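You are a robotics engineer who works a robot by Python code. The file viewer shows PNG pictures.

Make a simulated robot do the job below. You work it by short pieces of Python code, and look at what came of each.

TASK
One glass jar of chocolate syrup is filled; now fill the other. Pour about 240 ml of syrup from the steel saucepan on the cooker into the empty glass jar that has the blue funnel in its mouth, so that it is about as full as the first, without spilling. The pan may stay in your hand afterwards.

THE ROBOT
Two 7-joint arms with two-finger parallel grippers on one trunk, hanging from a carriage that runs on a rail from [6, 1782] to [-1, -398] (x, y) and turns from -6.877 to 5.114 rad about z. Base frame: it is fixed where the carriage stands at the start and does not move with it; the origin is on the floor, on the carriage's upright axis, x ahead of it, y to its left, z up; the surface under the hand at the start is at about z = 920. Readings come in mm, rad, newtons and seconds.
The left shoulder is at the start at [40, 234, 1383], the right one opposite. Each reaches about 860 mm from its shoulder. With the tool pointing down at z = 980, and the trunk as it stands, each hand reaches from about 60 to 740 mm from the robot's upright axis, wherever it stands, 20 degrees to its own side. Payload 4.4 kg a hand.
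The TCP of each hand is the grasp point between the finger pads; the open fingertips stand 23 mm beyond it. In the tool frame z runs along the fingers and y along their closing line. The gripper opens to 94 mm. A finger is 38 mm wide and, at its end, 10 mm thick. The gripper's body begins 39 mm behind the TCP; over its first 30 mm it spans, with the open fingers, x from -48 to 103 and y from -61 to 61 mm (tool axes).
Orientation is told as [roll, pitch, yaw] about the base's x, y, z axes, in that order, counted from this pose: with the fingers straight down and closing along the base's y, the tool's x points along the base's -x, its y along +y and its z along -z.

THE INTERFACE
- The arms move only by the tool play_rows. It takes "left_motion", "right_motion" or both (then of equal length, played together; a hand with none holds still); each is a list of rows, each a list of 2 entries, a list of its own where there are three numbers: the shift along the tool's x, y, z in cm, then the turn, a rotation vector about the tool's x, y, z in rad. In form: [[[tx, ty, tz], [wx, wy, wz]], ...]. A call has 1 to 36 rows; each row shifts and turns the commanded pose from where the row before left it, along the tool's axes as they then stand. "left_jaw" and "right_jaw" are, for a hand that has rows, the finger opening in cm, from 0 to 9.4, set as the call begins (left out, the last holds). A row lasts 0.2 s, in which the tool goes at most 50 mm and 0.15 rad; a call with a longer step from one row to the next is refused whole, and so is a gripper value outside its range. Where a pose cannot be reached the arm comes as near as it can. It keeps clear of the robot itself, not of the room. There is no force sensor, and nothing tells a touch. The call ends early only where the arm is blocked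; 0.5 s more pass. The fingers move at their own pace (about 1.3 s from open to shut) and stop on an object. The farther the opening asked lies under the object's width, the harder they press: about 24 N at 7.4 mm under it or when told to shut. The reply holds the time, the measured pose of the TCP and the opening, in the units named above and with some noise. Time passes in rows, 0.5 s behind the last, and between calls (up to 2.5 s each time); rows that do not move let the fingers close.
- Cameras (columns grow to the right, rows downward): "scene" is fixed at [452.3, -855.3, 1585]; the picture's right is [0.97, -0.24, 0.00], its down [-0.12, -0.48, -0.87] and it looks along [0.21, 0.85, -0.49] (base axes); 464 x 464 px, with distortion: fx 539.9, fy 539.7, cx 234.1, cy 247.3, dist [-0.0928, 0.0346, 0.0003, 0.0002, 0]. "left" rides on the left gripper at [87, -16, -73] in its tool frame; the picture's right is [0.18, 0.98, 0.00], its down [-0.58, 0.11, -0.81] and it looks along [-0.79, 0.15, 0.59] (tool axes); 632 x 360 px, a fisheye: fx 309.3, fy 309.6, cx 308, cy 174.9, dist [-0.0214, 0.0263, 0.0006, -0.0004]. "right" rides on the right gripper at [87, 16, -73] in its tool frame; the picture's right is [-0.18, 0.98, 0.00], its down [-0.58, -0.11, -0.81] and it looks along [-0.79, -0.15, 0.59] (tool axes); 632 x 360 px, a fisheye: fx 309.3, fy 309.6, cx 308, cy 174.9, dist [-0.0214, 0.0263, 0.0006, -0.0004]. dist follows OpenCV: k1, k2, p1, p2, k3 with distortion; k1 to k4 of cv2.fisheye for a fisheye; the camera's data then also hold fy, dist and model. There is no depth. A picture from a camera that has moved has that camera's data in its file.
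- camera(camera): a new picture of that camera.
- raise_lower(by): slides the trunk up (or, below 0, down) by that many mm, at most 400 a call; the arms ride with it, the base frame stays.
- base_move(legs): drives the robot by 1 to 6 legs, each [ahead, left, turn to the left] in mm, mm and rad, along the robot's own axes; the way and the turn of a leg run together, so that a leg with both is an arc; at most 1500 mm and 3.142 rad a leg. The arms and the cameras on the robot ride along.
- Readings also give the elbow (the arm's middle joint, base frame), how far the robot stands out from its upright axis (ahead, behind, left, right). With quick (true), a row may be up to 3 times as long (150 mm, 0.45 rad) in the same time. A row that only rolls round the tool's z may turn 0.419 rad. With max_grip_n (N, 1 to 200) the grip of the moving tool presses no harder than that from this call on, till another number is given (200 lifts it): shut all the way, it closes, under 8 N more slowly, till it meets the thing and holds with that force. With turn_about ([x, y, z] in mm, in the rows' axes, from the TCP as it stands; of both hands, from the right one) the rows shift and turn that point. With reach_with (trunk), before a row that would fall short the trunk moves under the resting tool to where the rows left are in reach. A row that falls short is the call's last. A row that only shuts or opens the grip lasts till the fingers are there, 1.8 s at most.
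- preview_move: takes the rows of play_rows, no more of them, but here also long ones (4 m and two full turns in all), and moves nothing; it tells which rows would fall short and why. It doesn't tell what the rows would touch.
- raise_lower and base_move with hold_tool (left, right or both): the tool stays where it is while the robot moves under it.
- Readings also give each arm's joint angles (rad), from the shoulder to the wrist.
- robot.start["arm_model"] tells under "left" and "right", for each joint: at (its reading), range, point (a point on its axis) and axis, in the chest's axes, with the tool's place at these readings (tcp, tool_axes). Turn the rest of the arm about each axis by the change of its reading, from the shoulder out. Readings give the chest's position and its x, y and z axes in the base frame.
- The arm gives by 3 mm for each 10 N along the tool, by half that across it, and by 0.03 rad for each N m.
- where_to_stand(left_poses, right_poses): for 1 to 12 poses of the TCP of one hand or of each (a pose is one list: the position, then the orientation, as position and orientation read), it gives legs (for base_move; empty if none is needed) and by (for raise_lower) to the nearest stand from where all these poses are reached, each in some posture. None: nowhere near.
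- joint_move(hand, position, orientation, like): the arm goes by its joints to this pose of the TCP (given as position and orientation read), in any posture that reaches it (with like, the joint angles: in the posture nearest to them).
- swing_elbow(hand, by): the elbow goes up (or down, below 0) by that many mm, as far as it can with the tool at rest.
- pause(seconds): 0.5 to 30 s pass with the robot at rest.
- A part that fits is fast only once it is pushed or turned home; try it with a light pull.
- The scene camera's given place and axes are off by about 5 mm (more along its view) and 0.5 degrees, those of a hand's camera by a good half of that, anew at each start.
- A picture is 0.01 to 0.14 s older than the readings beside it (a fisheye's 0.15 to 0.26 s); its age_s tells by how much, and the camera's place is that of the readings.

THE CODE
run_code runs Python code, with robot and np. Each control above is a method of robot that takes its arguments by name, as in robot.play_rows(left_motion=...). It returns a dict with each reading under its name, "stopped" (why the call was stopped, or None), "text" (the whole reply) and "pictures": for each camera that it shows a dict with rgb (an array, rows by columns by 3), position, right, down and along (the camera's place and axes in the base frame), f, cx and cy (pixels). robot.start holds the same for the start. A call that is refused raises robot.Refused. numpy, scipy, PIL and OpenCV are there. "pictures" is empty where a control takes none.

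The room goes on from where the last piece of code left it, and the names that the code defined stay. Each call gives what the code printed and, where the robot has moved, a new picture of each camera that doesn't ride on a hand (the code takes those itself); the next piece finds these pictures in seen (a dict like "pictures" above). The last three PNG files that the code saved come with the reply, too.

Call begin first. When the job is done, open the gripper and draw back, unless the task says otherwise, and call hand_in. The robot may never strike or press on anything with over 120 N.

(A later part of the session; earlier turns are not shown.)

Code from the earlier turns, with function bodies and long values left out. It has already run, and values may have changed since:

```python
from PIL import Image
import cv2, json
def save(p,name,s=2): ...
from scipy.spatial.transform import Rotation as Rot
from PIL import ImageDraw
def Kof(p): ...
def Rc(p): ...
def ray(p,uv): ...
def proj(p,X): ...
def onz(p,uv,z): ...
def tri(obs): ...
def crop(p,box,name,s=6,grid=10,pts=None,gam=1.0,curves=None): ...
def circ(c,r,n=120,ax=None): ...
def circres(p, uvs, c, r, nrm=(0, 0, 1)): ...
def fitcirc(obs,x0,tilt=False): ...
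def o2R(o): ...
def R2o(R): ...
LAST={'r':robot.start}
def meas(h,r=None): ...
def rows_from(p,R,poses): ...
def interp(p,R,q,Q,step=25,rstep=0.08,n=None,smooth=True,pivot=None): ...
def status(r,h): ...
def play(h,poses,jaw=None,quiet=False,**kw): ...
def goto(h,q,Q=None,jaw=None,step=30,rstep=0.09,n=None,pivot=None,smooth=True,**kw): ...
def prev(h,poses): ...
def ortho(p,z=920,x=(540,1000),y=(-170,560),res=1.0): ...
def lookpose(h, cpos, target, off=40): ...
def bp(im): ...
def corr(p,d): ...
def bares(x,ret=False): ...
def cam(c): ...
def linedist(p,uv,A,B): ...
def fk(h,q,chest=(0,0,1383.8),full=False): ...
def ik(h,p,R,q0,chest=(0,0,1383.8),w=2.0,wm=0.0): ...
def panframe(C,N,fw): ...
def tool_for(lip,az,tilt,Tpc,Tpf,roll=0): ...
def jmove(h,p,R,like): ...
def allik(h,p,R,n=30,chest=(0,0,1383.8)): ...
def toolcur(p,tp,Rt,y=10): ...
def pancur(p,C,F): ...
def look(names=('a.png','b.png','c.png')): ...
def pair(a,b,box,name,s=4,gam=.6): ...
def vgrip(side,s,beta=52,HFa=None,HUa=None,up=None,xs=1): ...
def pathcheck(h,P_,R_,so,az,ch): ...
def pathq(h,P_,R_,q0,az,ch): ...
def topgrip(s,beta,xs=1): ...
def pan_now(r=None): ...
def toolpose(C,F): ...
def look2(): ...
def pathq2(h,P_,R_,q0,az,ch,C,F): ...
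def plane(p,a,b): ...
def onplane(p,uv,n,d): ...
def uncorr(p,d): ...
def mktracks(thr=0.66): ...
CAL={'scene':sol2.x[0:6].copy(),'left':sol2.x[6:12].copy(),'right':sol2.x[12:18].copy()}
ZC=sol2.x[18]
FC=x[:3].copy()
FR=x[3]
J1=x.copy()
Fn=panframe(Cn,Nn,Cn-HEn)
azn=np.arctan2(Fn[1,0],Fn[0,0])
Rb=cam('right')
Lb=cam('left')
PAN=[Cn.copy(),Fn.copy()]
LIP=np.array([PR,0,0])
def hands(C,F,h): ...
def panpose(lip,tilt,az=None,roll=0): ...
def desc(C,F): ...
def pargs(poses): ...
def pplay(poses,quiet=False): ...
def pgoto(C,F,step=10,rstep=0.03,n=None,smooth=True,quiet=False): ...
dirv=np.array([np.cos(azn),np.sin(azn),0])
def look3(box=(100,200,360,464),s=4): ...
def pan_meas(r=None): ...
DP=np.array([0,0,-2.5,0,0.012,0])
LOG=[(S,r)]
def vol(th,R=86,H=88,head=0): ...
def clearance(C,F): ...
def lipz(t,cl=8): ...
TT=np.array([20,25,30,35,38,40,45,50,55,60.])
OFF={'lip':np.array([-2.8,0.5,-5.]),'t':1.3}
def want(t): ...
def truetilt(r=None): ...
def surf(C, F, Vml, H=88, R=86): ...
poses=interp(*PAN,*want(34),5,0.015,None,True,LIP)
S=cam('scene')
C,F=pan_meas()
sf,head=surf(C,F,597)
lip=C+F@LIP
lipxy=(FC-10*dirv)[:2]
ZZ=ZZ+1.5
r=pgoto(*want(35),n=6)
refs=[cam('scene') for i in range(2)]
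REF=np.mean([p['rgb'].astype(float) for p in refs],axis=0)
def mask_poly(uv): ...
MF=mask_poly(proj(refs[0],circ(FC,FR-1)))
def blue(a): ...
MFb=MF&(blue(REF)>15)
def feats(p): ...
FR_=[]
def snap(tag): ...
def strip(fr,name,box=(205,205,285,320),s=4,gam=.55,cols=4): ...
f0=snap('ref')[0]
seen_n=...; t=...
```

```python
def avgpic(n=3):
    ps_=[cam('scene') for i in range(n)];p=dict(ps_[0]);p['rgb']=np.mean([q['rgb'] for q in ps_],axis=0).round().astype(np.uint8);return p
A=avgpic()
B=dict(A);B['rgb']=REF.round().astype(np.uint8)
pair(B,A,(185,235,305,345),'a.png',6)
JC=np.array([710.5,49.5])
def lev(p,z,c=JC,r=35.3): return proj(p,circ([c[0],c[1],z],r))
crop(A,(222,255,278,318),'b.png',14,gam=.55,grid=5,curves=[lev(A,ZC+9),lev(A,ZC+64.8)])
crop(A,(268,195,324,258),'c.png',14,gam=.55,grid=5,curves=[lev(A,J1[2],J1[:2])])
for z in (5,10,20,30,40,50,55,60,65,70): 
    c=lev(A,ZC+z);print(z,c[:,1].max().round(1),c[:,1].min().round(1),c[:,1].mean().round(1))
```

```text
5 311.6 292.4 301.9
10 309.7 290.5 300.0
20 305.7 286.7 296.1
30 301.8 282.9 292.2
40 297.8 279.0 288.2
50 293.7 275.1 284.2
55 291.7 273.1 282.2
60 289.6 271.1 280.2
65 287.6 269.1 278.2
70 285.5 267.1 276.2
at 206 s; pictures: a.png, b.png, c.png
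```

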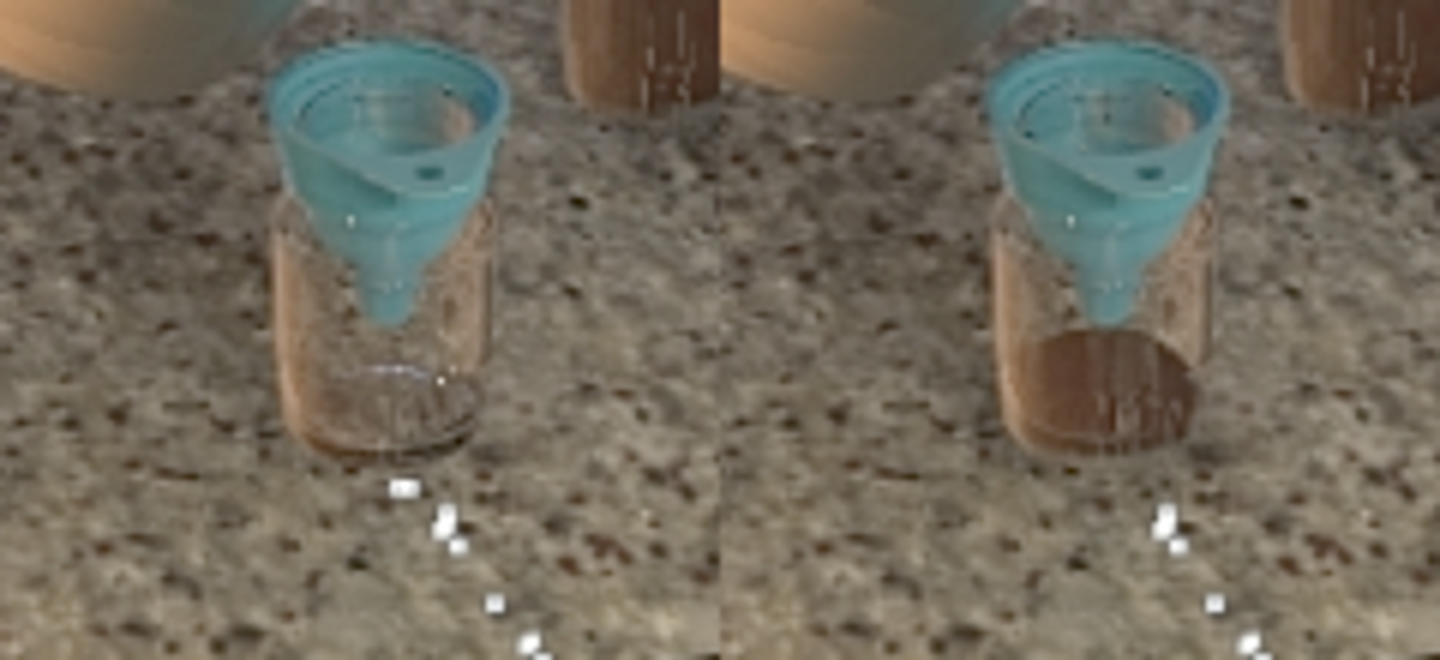

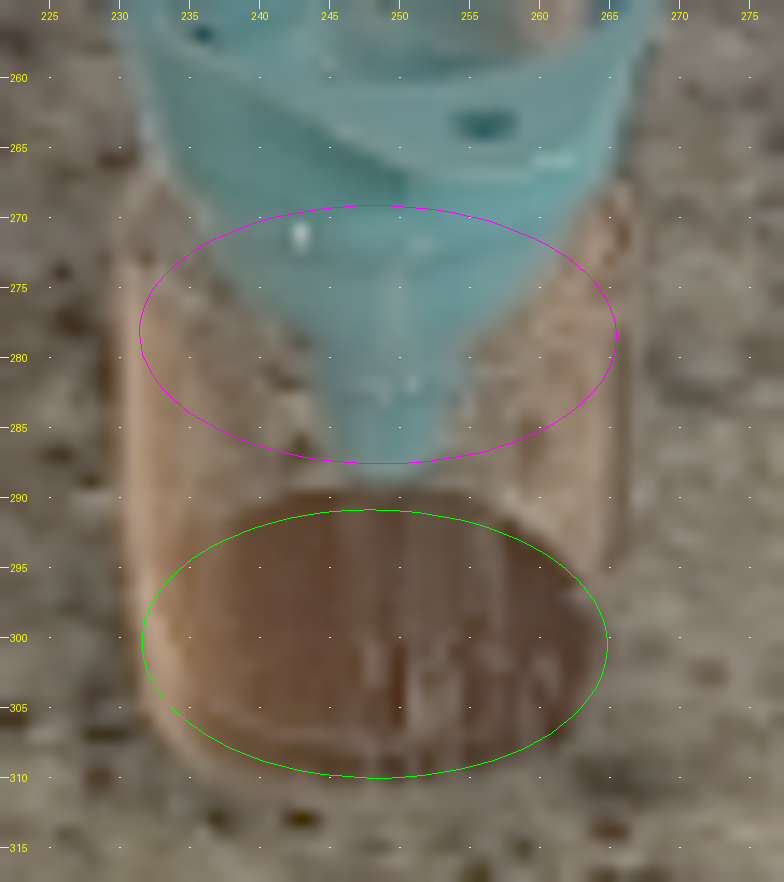

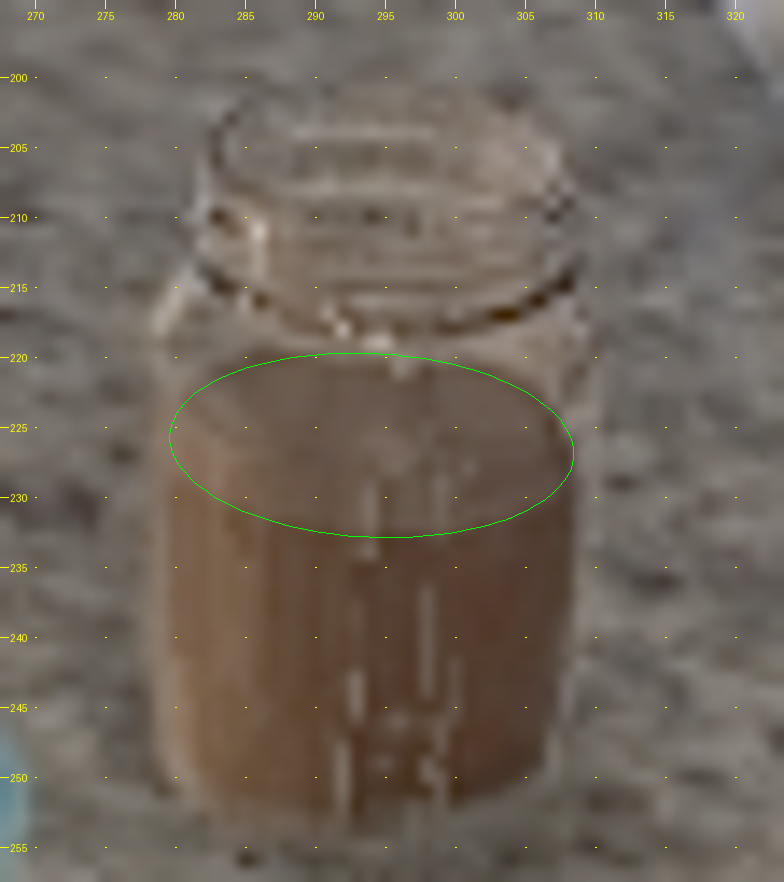

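```python
FR_=[]
OFF['lip']=np.array([-5.0,2.0,-3.5])
lipxy=(FC-9*dirv)[:2]
print([round(clearance(want(t)[0]+OFF['lip'],Rot.from_euler('ZYX',[azn,np.radians(t),0]).as_matrix()),1) for t in (39,42,45,48,52,55)])
for t in (41.5,42.7,43.7,44.5,45.2,45.9,46.6,47.3,48.0):
    pgoto(*want(t),n=3,smooth=False,quiet=True)
    f=snap('up')
    if f[0]>70: break
pgoto(*want(t-5),n=3,smooth=False,quiet=True);snap('back')
for i in range(2):
    LAST['r']=robot.pause(seconds=1.5);snap('wait')
strip(FR_,'a.png')
A=avgpic()
crop(A,(222,235,278,318),'b.png',12,gam=.55,grid=5,curves=[lev(A,ZC+64.8)])
pair(B,A,(185,235,305,345),'c.png',6)
```

```text
[np.float64(9.3), np.float64(9.8), np.float64(10.1), np.float64(11.1), np.float64(12.1), np.float64(12.7)]
up clock 207.5 tilt 41.23 (0, 499) [ 705.7   55.9 1091.5] 21.5
up clock 209.5 tilt 42.52 (1, 499) [ 706.1   56.3 1089.7] 21.5
up clock 211.3 tilt 43.51 (0, 499) [ 705.8   57.4 1090.7] 21.5
up clock 213.1 tilt 44.11 (0, 499) [ 706.9   57.4 1089.1] 21.5
up clock 214.9 tilt 44.87 (0, 499) [ 706.2   57.4 1087.8] 21.5
up clock 216.9 tilt 45.76 (4, 499) [ 704.8   57.2 1085.7] 21.5
up clock 218.8 tilt 46.26 (0, 499) [ 706.4   57.7 1086.7] 21.5
up clock 220.6 tilt 46.98 (1, 499) [ 705.2   56.5 1085.7] 21.5
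up clock 222.9 tilt 47.46 (17, 499) [ 706.1   55.6 1087.2] 21.5
back clock 224.8 tilt 42.87 (12, 499) [ 705.1   58.1 1089.7] 21.5
wait clock 227.2 tilt 42.83 (6, 499) [ 705.4   57.7 1090.1] 21.5
wait clock 229.6 tilt 42.83 (1, 499) [ 705.5   57.7 1090.2] 21.5
at 230 s; pictures: scene, a.png, b.png, c.png
```

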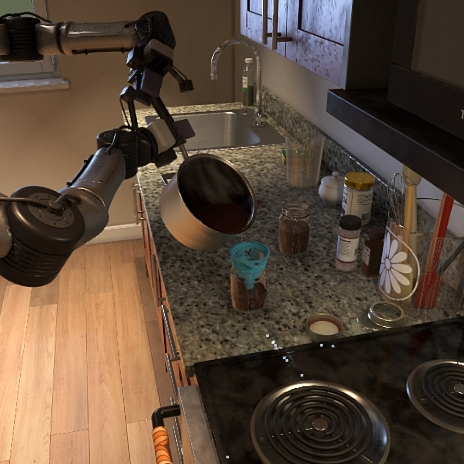

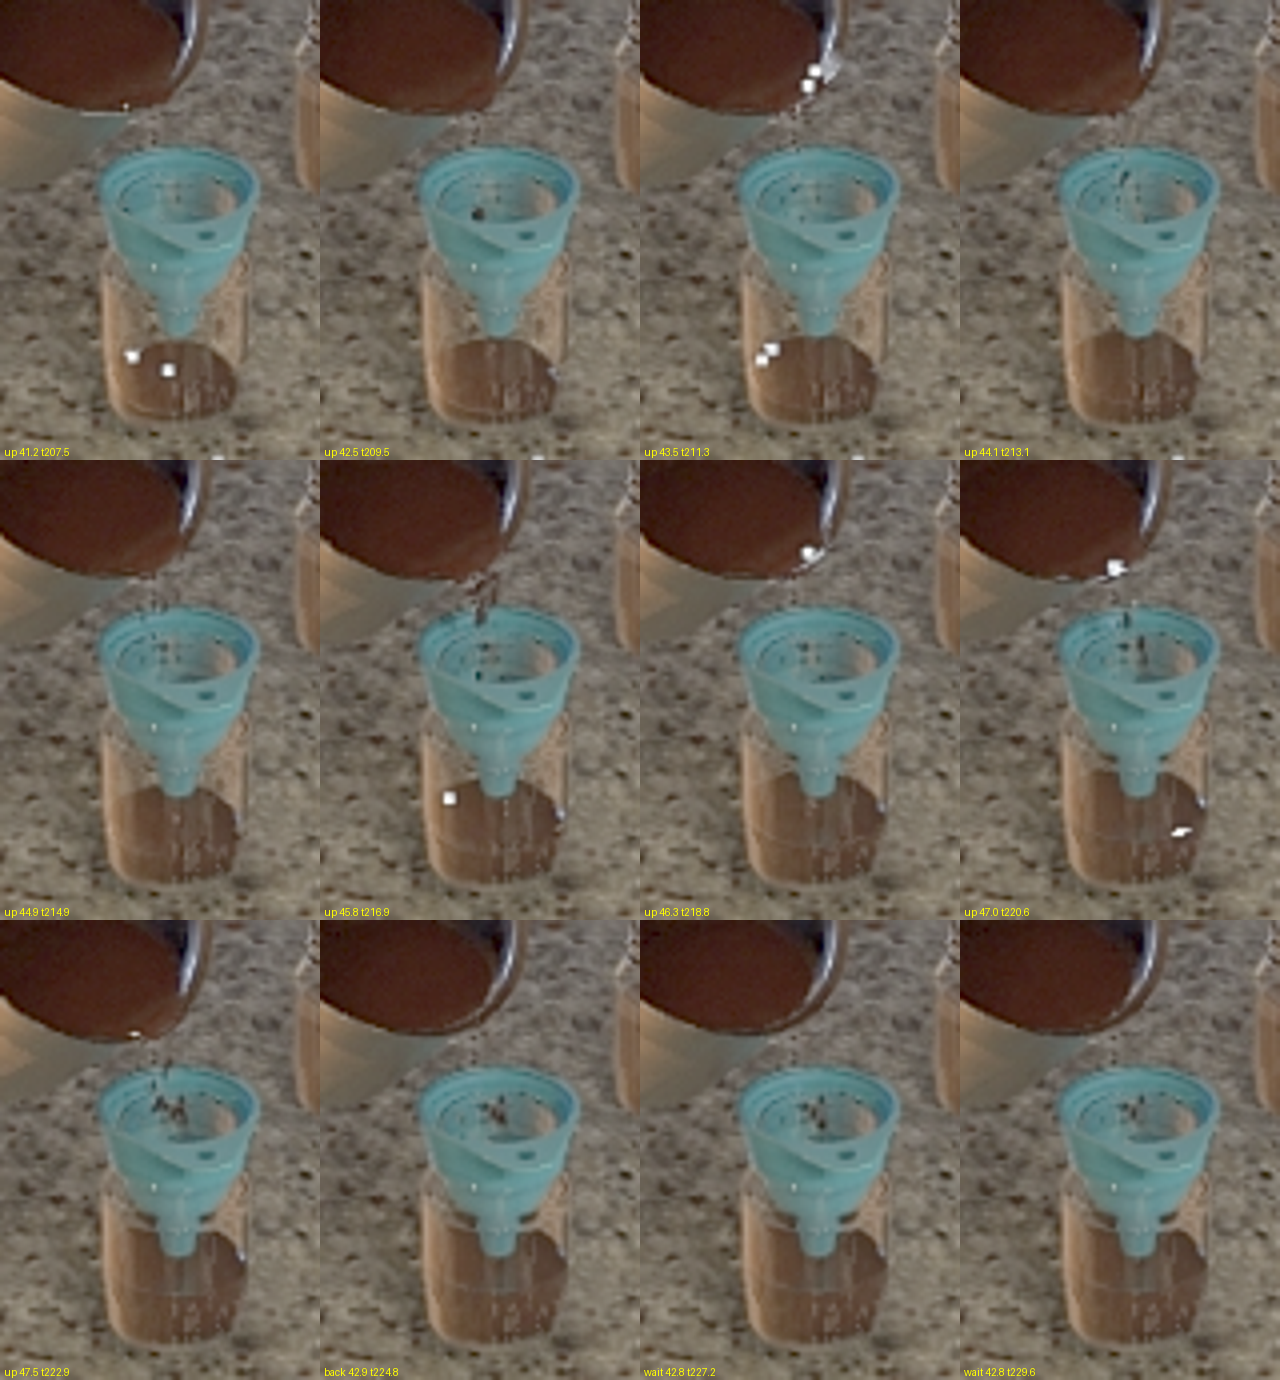

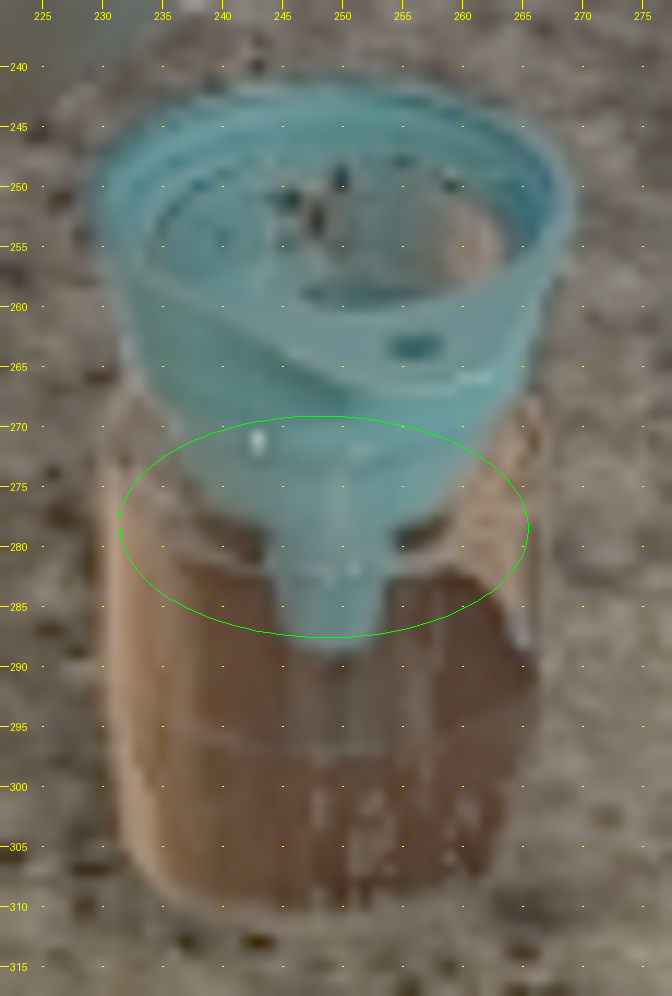

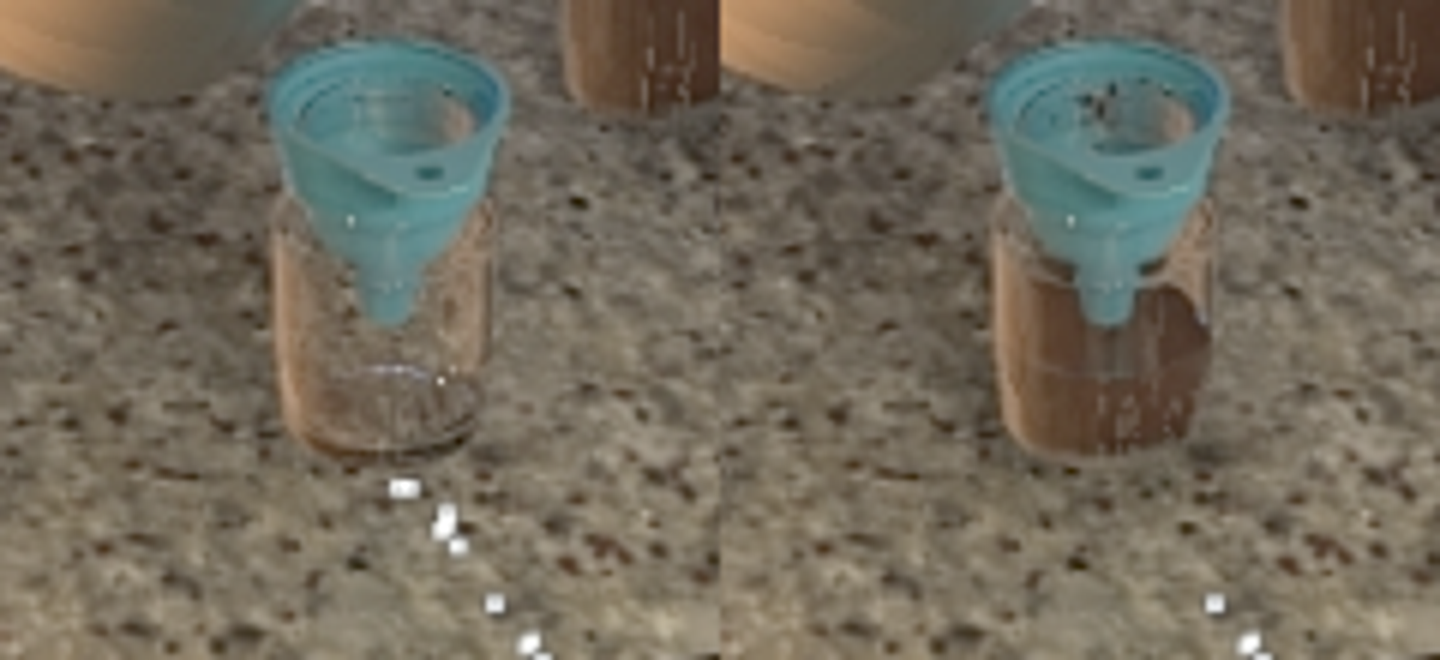

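```python
FR_=[]
lipxy=(FC-3*dirv)[:2]; ZZ=ZZ+2.0
print([float(round(clearance(want(t)[0]+OFF['lip'],Rot.from_euler('ZYX',[azn,np.radians(t),0]).as_matrix()),1)) for t in (43,45,48,52,55)])
pgoto(*want(44),n=5,quiet=True);snap('shift');print(clearance(*pan_meas()))
for t in (46.5,48.0,48.8,49.5,50.2,50.8,51.4):
    pgoto(*want(t),n=3,smooth=False,quiet=True)
    f=snap('up')
    if f[0]>70: break
pgoto(*want(t-5),n=3,smooth=False,quiet=True);snap('back')
for i in range(2):
    LAST['r']=robot.pause(seconds=2);snap('wait')
strip(FR_,'a.png')
A=avgpic(4)
crop(A,(222,235,278,318),'b.png',12,gam=.55,grid=5,curves=[lev(A,ZC+64.8)])
pair(B,A,(185,235,305,345),'c.png',6)
```

```text
[6.9, 7.3, 8.6, 10.0, 10.9]
shift clock 231.5 tilt 43.52 (1, 499) [ 711.2   53.  1091.5] 21.5
7.221006458460053
up clock 233.0 tilt 46.15 (1, 499) [ 710.8   52.7 1089.9] 21.5
up clock 235.1 tilt 47.57 (4, 499) [ 711.8   52.1 1088.5] 21.5
up clock 237.0 tilt 48.21 (2, 499) [ 710.9   51.6 1088.3] 21.5
up clock 238.8 tilt 48.84 (0, 499) [ 711.4   51.5 1087.9] 21.5
up clock 240.5 tilt 49.61 (3, 499) [ 711.2   51.4 1086.8] 21.5
up clock 242.4 tilt 50.04 (4, 499) [ 711.7   50.8 1087.9] 21.5
up clock 244.3 tilt 50.65 (3, 499) [ 711.3   51.8 1086.3] 21.5
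back clock 246.3 tilt 46.09 (0, 499) [ 710.2   52.7 1088.7] 21.5
wait clock 249.2 tilt 46.09 (0, 499) [ 710.2   52.8 1088.6] 21.5
wait clock 252.1 tilt 46.06 (0, 499) [ 710.3   52.8 1088.7] 21.5
at 253 s; pictures: scene, a.png, b.png, c.png
```

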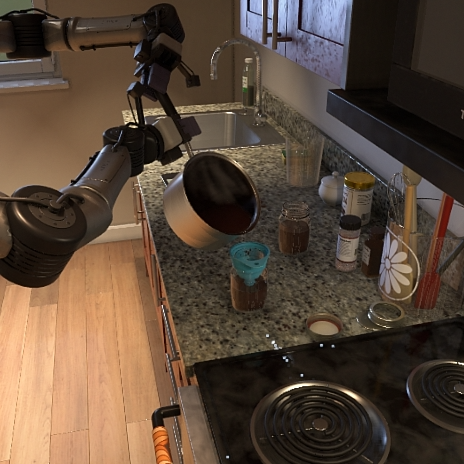

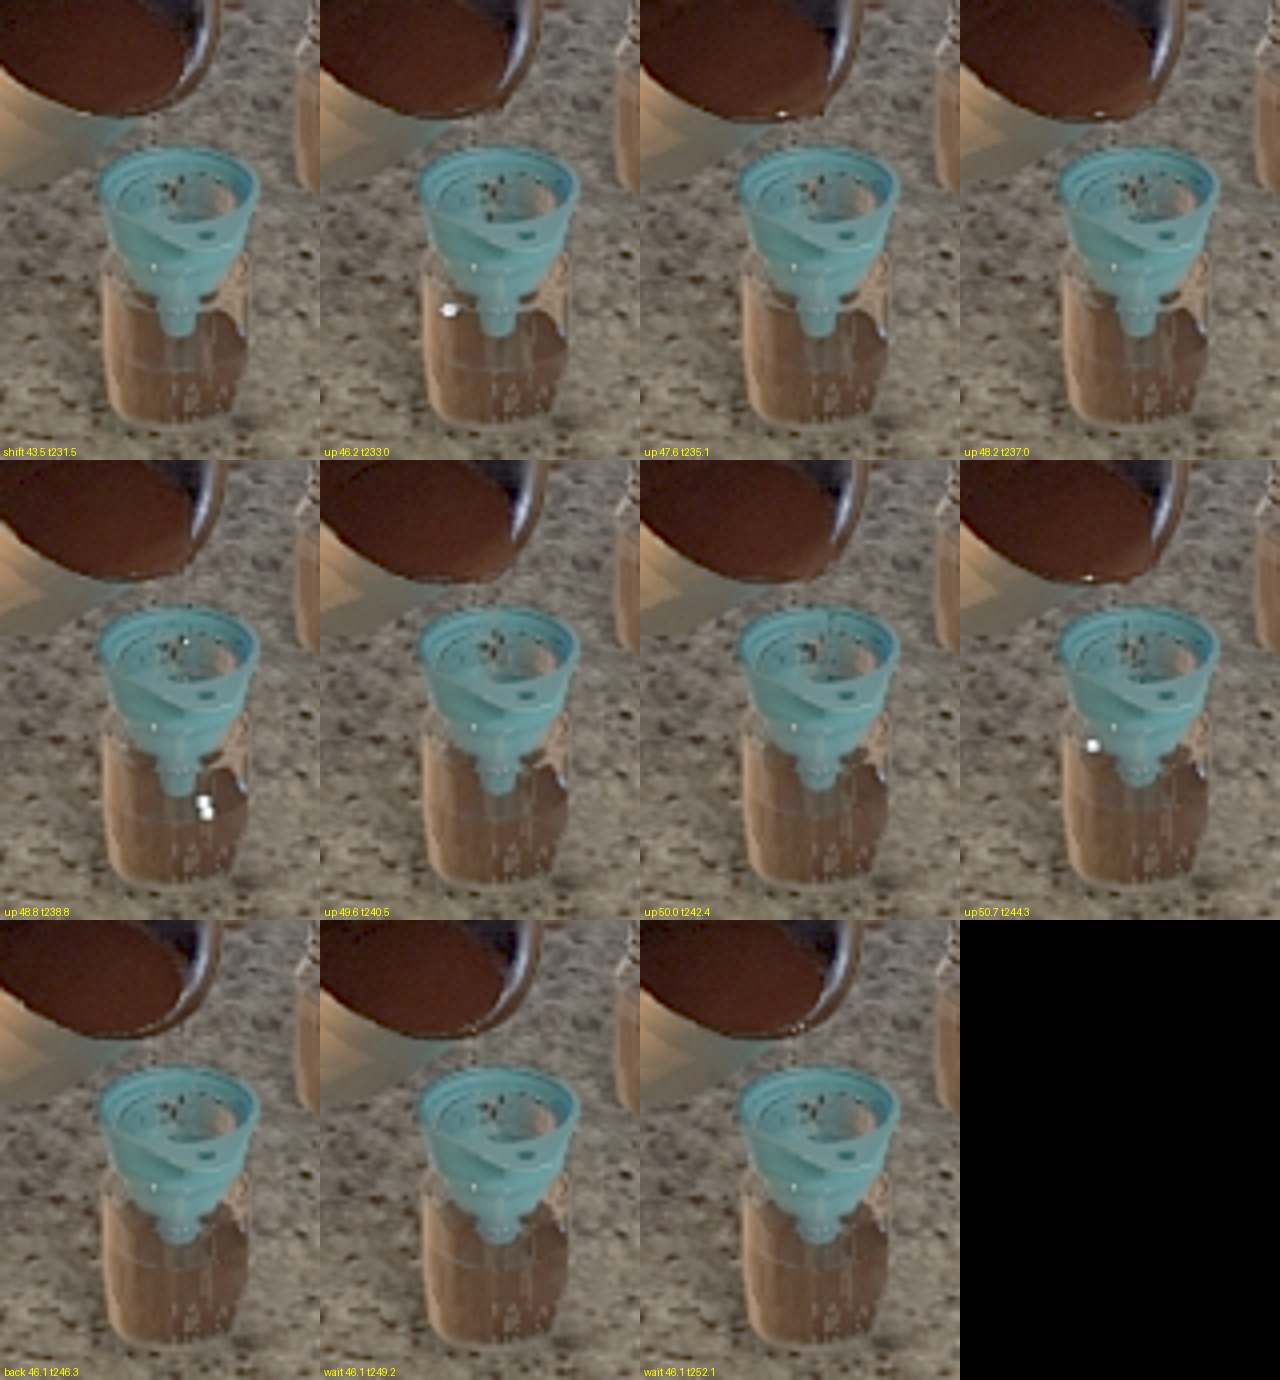

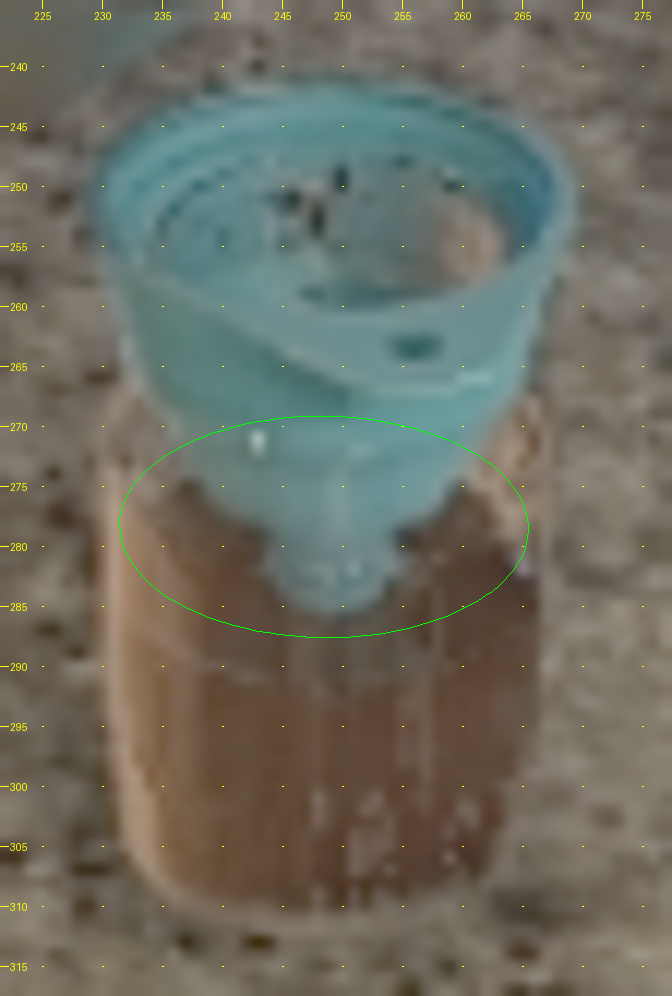

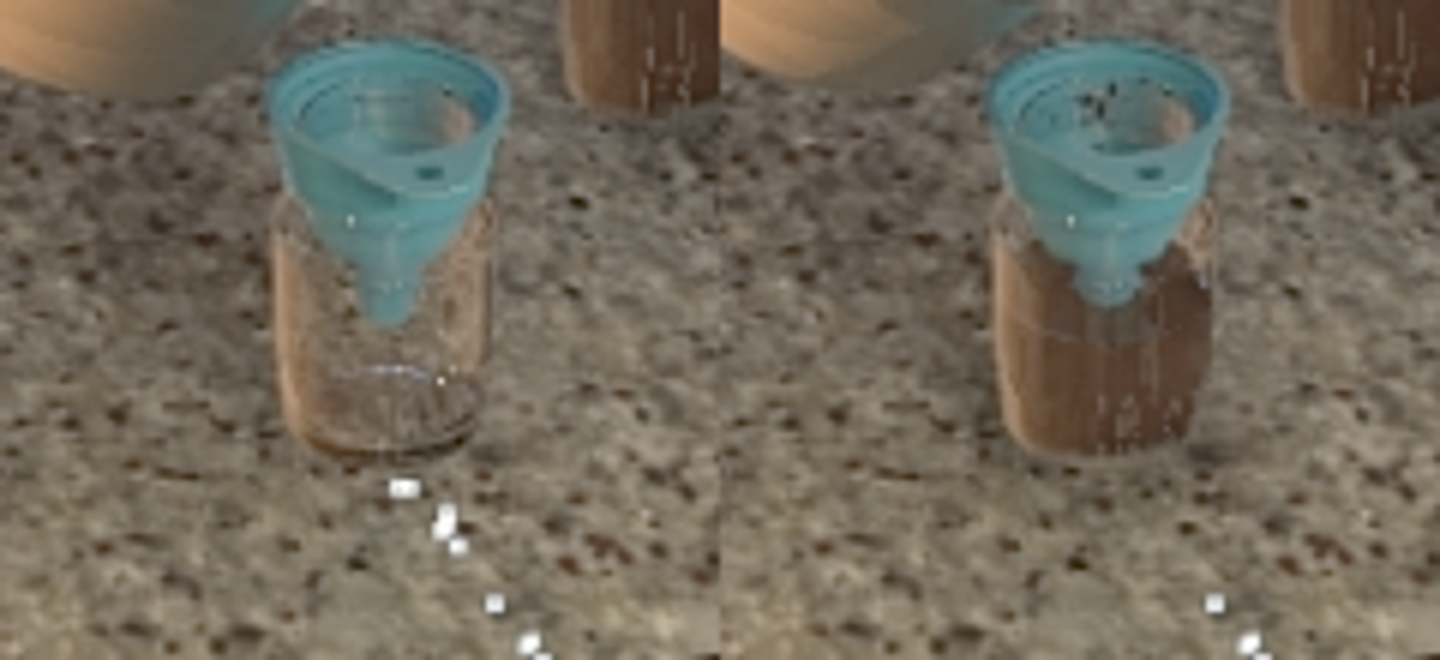

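```python
FR_=[]
for t in (50.0,51.5,52.3,53.0,53.6):
    pgoto(*want(t),n=3,smooth=False,quiet=True)
    f=snap('up')
    if f[0]>70: break
pgoto(*want(t-5),n=3,smooth=False,quiet=True);snap('back')
for i in range(2):
    LAST['r']=robot.pause(seconds=2);snap('wait')
strip(FR_,'a.png')
A=avgpic(4)
crop(A,(222,235,278,318),'b.png',12,gam=.55,grid=5)
crop(A,(222,195,318,318),'c.png',9,gam=.55,grid=10,curves=[lev(A,ZC+64.8),lev(A,J1[2],J1[:2])])
```

```text
up clock 254.1 tilt 49.45 (0, 499) [ 709.5   51.7 1087.7] 21.5
up clock 255.9 tilt 51.09 (0, 499) [ 710.2   51.1 1085.5] 21.5
up clock 257.7 tilt 51.97 (2, 499) [ 709.8   53.4 1085.8] 21.5
up clock 259.5 tilt 52.67 (0, 499) [ 710.3   53.1 1084.6] 21.5
up clock 261.9 tilt 53.09 (4, 499) [ 709.9   52.1 1084.3] 21.5
back clock 264.0 tilt 48.07 (0, 499) [ 708.1   50.6 1088.4] 21.5
wait clock 266.5 tilt 47.92 (0, 499) [ 708.9   50.6 1089. ] 21.5
wait clock 268.8 tilt 47.98 (0, 499) [ 708.6   50.7 1088.8] 21.5
at 269 s; pictures: scene, a.png, b.png, c.png
```

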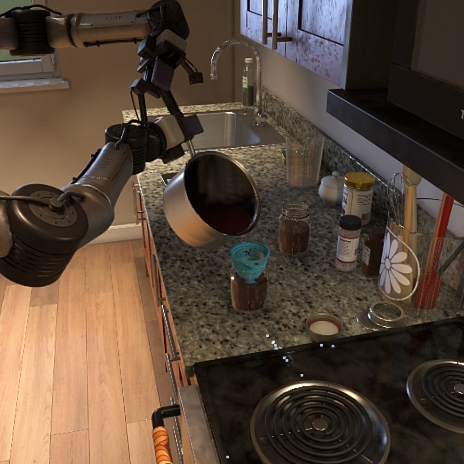

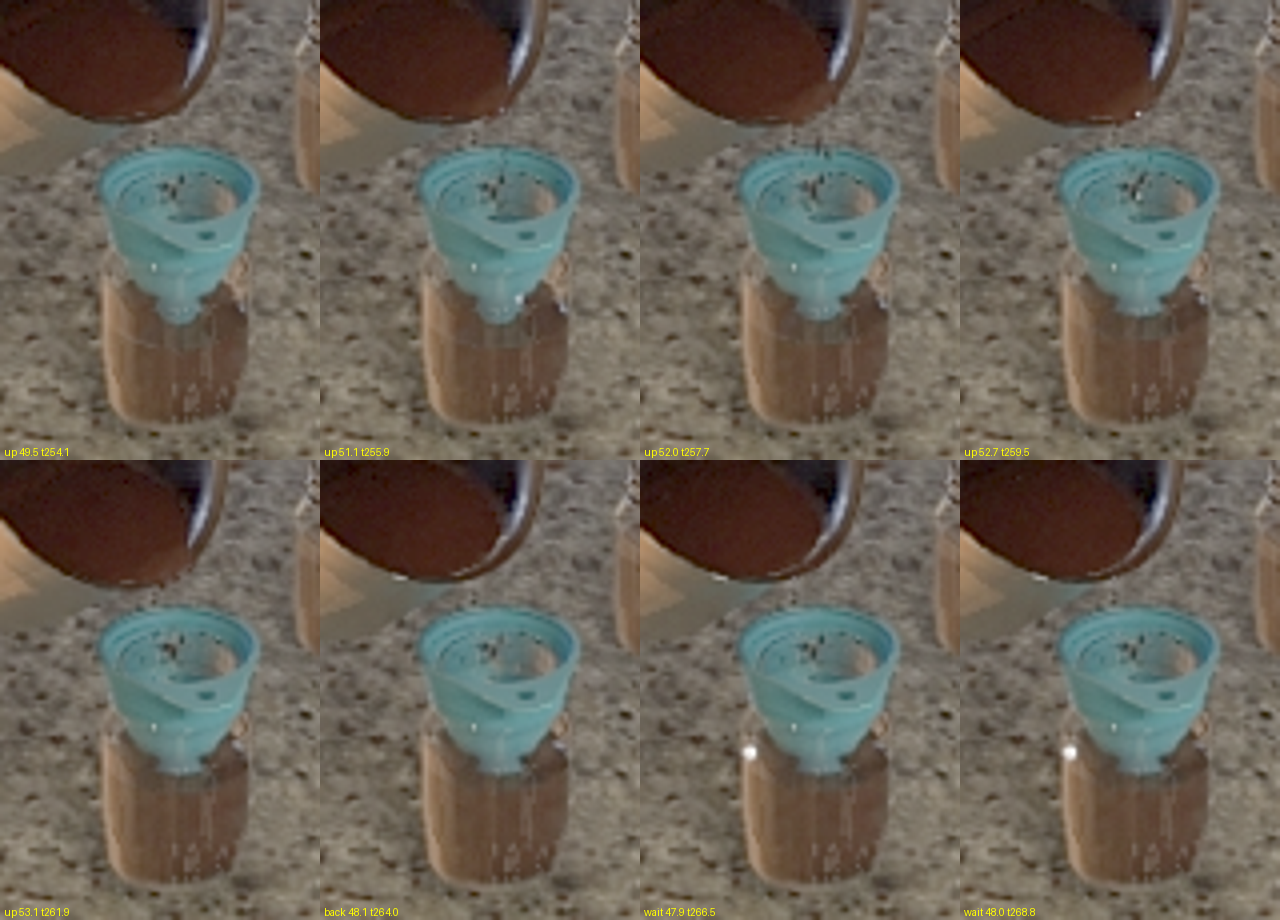

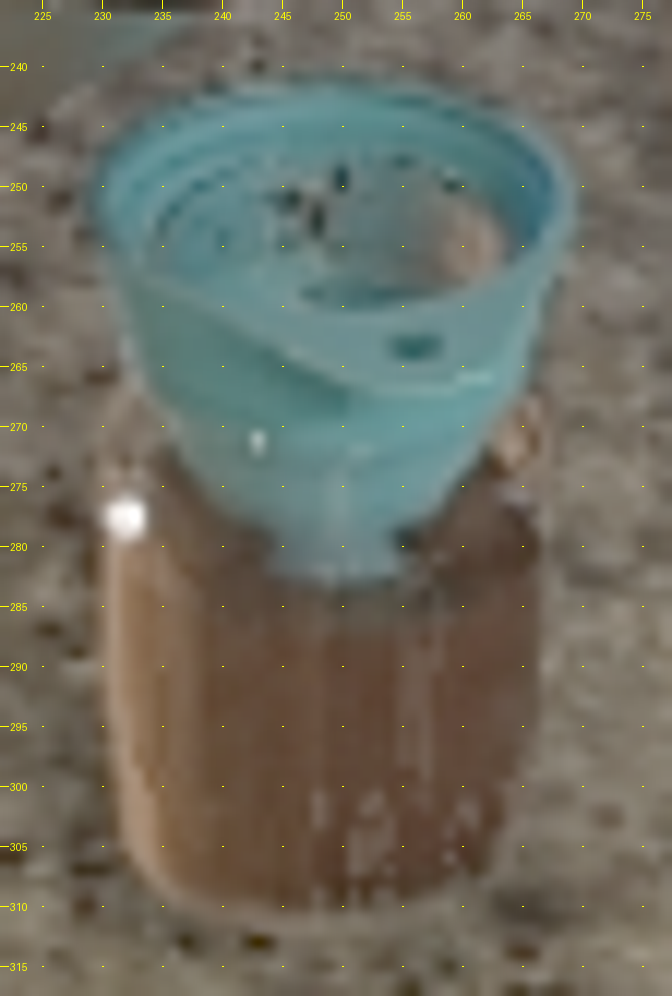

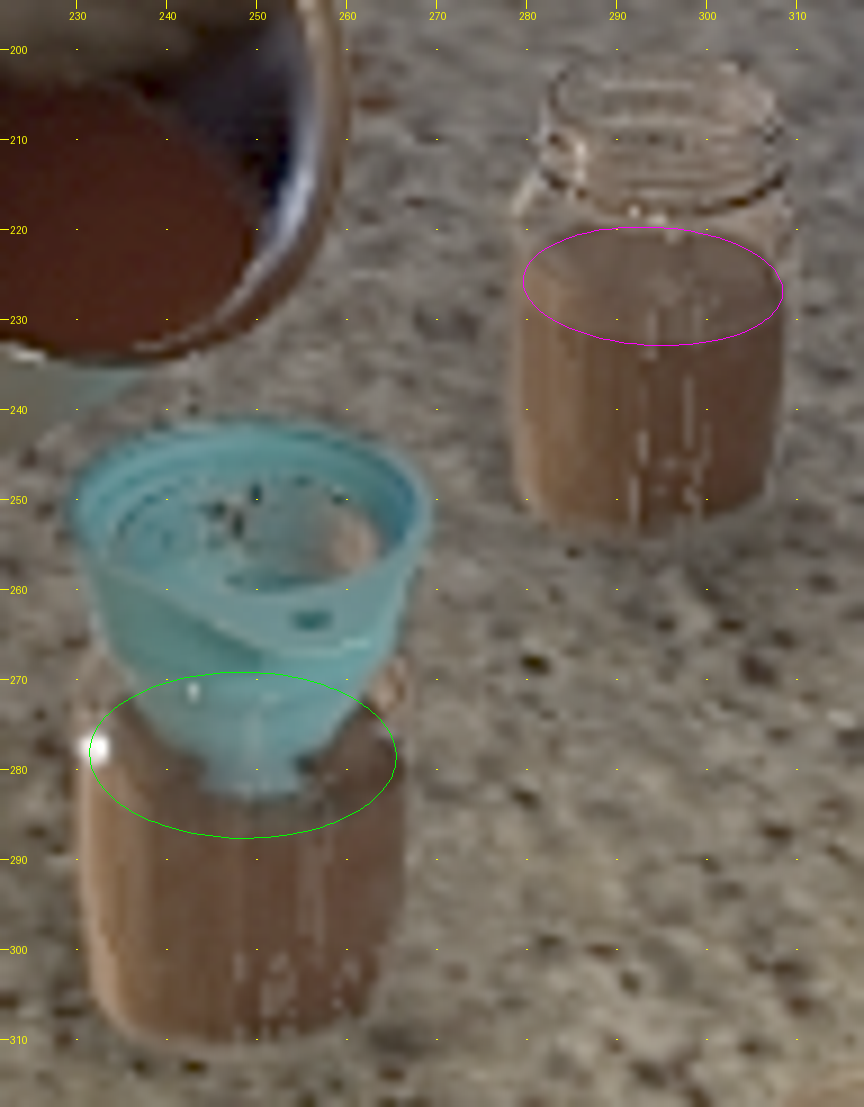

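```python
lipxy=(FC-7*dirv)[:2]
def safe_go(C,F,**kw):
    poses=interp(*PAN,C,F,kw.get('step',5),kw.get('rstep',0.015),None,True,LIP)
    cl=min(clearance(c+OFF['lip'],f) for c,f in poses);print('clearance',round(cl,1),len(poses))
    assert cl>5
    return pplay(poses)
c,f=want(38);safe_go(c+[0,0,5],f)
LAST['r']=robot.pause(seconds=6)
safe_go(*panpose([*(lipxy-OFF['lip'][:2]),1145],np.radians(24)))
LAST['r']=robot.pause(seconds=4)
safe_go(*panpose([*(lipxy-OFF['lip'][:2]),1195],0.0),step=8,rstep=0.025)
LAST['r']=robot.pause(seconds=5)
A=avgpic(3)
crop(A,(140,130,330,330),'a.png',5,gam=.55,grid=20,curves=[pancur(A,*pan_meas())[0],lev(A,ZC+64.8)])
crop(A,(235,365,405,464),'b.png',7,gam=.55,grid=10)
print(onz(A,(321,424),938))
```

```text
clearance 7.6 20
right t 273.2 pos [ 593.8  205.3 1248.4] ori [1.554, 0.817, -0.911] w 21.5 err [-0.237 -1.111  1.111] [ 0.001 -0.001  0.001] stopped None
left t 273.2 pos [ 538.3  259.9 1325.2] ori [0.977, -0.51, -3.07] w 21.1 err [ 0.782 -1.891  1.897] [-0.     0.002 -0.   ] stopped None
   cmd  lip [ 711.6   53.5 1106. ] az -50.2 tilt 36.70 roll -0.0
   meas lip [ 708.1   54.2 1105.8] az -50.2 tilt 37.43 roll 0.0
clearance 10.5 24
right t 284.6 pos [ 577.   226.2 1240. ] ori [1.563, 0.598, -0.902] w 21.5 err [-0.181 -0.46  -0.461] [0.003 0.001 0.004] stopped None
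left t 284.6 pos [ 511.7  291.2 1298.4] ori [1.164, -0.377, 3.136] w 21.1 err [ 0.498 -2.203  1.092] [0.005 0.006 0.003] stopped None
   cmd  lip [ 711.6   53.5 1145. ] az -50.2 tilt 24.00 roll -0.0
   meas lip [ 708.6   55.1 1141.5] az -50.0 tilt 25.00 roll 0.0
clearance 14.9 27
right t 294.3 pos [ 563.8  242.  1193.5] ori [1.574, 0.182, -0.903] w 21.5 err [-0.658  0.056  0.4  ] [ 0.005  0.004 -0.001] stopped None
left t 294.3 pos [ 489.1  319.8 1208.5] ori [1.479, -0.089, 3.054] w 21.1 err [ 0.242 -0.444  1.5  ] [ 0.007  0.002 -0.005] stopped None
   cmd  lip [ 711.6   53.5 1195. ] az -50.2 tilt 0.00 roll -0.0
   meas lip [ 708.1   53.7 1190.5] az -50.4 tilt 1.06 roll 0.1
[ 724.453 -321.146  938.   ]
at 299 s; pictures: scene, a.png, b.png
```

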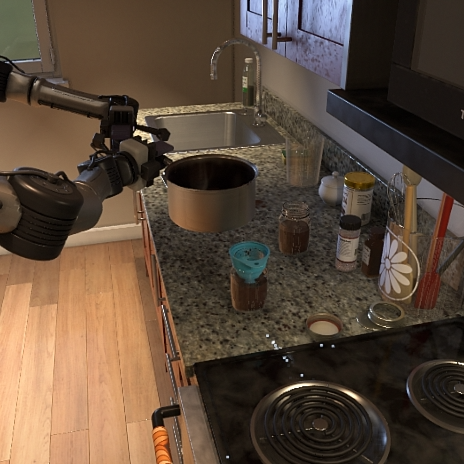

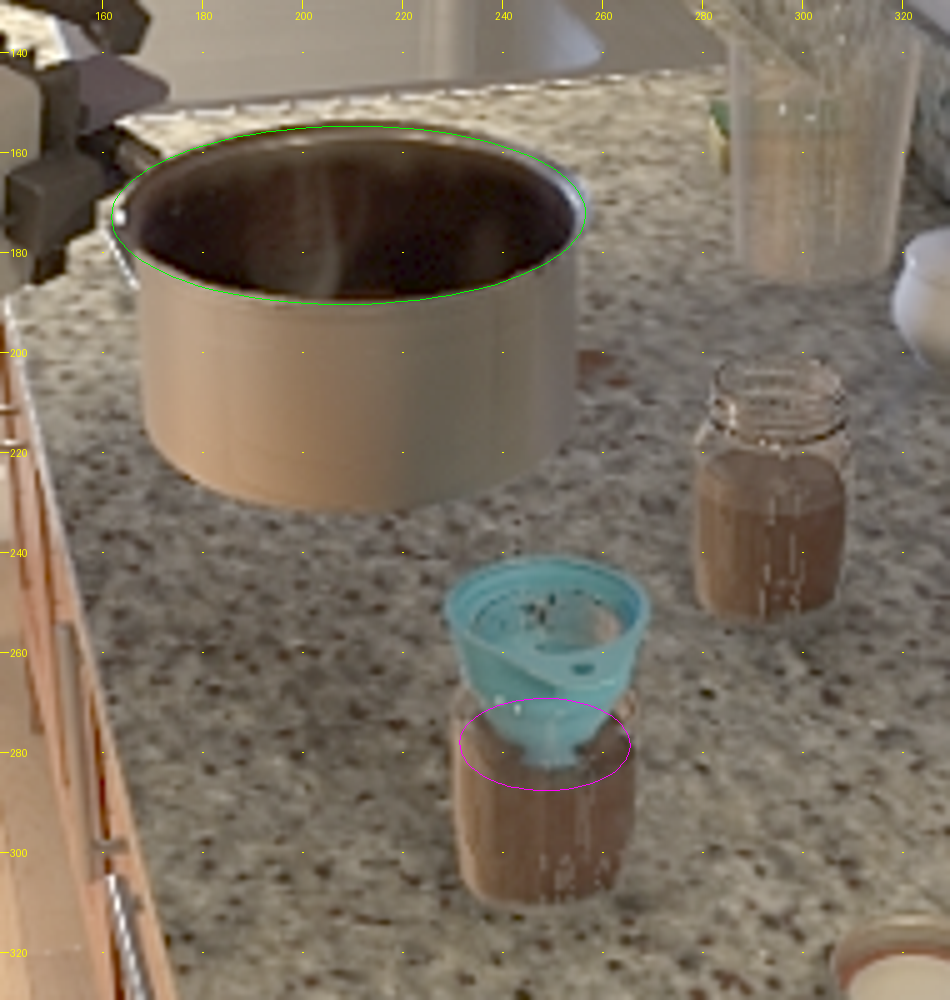

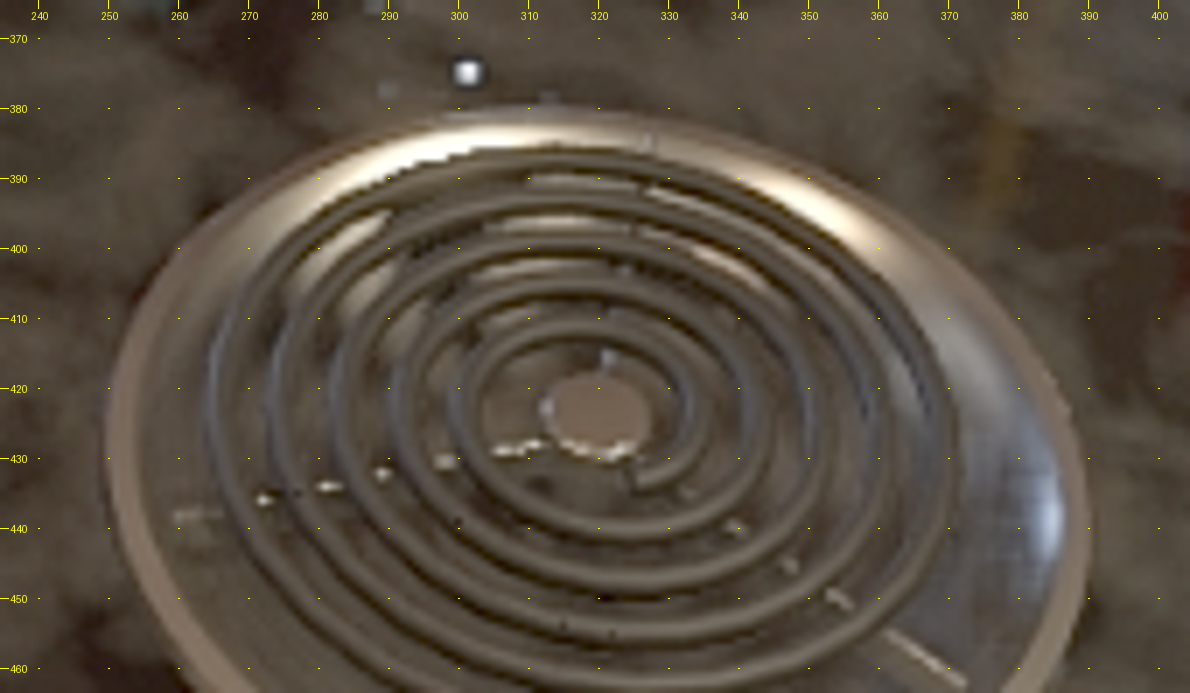

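```python
Cend=np.array([667,-314.5,1031.0]);lipE=Cend+Fn@LIP
kp=[panpose([lipE[0]-15,-110,1195],0),panpose([lipE[0],lipE[1],1180],0),panpose([lipE[0],lipE[1],1060],0),panpose(lipE,0)]
poses=[]
for a,b in zip([tuple(PAN)]+kp[:-1],kp): poses+=interp(*a,*b,n=6,smooth=False,pivot=LIP)
pr=robot.preview_move(**pargs(poses));print(pr['text'],min(clearance(c+[0,0,-8],f) for c,f in poses))
assert 'short' not in pr['text']
for k in kp[:3]:
    r=pgoto(*k,step=10);print(r['right_joint angles'],r['left_joint angles'])
S=look3((100,200,400,464),4)
```

```text
every row is in reach 46.7143932427789
right t 304.7 pos [ 564.2   79.  1193.6] ori [1.569, 0.181, -0.895] w 21.5 err [-0.5   0.54  0.5 ] [0.001 0.007 0.008] stopped None
left t 304.7 pos [ 488.8  155.1 1210. ] ori [1.479, -0.093, 3.056] w 21.1 err [-0.3  -1.66  3.  ] [ 0.008  0.006 -0.003] stopped None
   cmd  lip [ 711.8 -110.  1195. ] az -50.2 tilt 0.00 roll -0.0
   meas lip [ 709.4 -109.2 1191. ] az -50.1 tilt 1.12 roll -0.1
[1.028, 0.332, -1.648, 1.628, -0.777, -0.724, -2.648] [0.792, 0.85, -1.126, 1.609, -0.504, 0.976, -0.03]
right t 314.4 pos [ 581.3 -198.3 1179.9] ori [1.57, 0.175, -0.893] w 21.5 err [ 1.6 -0.4  1.8] [-0.003  0.002  0.01 ] stopped None
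left t 314.4 pos [ 506.1 -121.9 1194.1] ori [1.485, -0.091, 3.056] w 21.1 err [ 2.  -2.3  2.1] [ 0.001  0.005 -0.002] stopped None
   cmd  lip [ 726.8 -386.4 1180. ] az -50.2 tilt 0.00 roll -0.0
   meas lip [ 726.9 -386.2 1177.9] az -50.0 tilt 0.78 roll -0.2
[0.948, 0.904, -1.55, 1.7, -1.545, -0.452, -1.847] [0.916, 0.276, -1.319, 1.379, -0.665, 0.616, 0.08]
right t 318.3 pos [ 580.2 -196.5 1059.4] ori [1.574, 0.178, -0.888] w 21.5 err [0.5 1.4 1.3] [0.002 0.001 0.014] stopped None
left t 318.3 pos [ 503.1 -120.5 1073.9] ori [1.485, -0.093, 3.058] w 21.1 err [-1.  -0.9  1.9] [ 0.002  0.007 -0.   ] stopped None
   cmd  lip [ 726.8 -386.4 1060. ] az -50.2 tilt 0.00 roll -0.0
   meas lip [ 725.5 -384.  1056.9] az -49.8 tilt 0.91 roll -0.1
[0.86, 0.73, -1.682, 1.353, -1.826, -0.67, -1.566] [0.745, 0.141, -1.241, 1.025, -0.646, 0.813, -0.208]
at 318 s; pictures: scene, a.png
```

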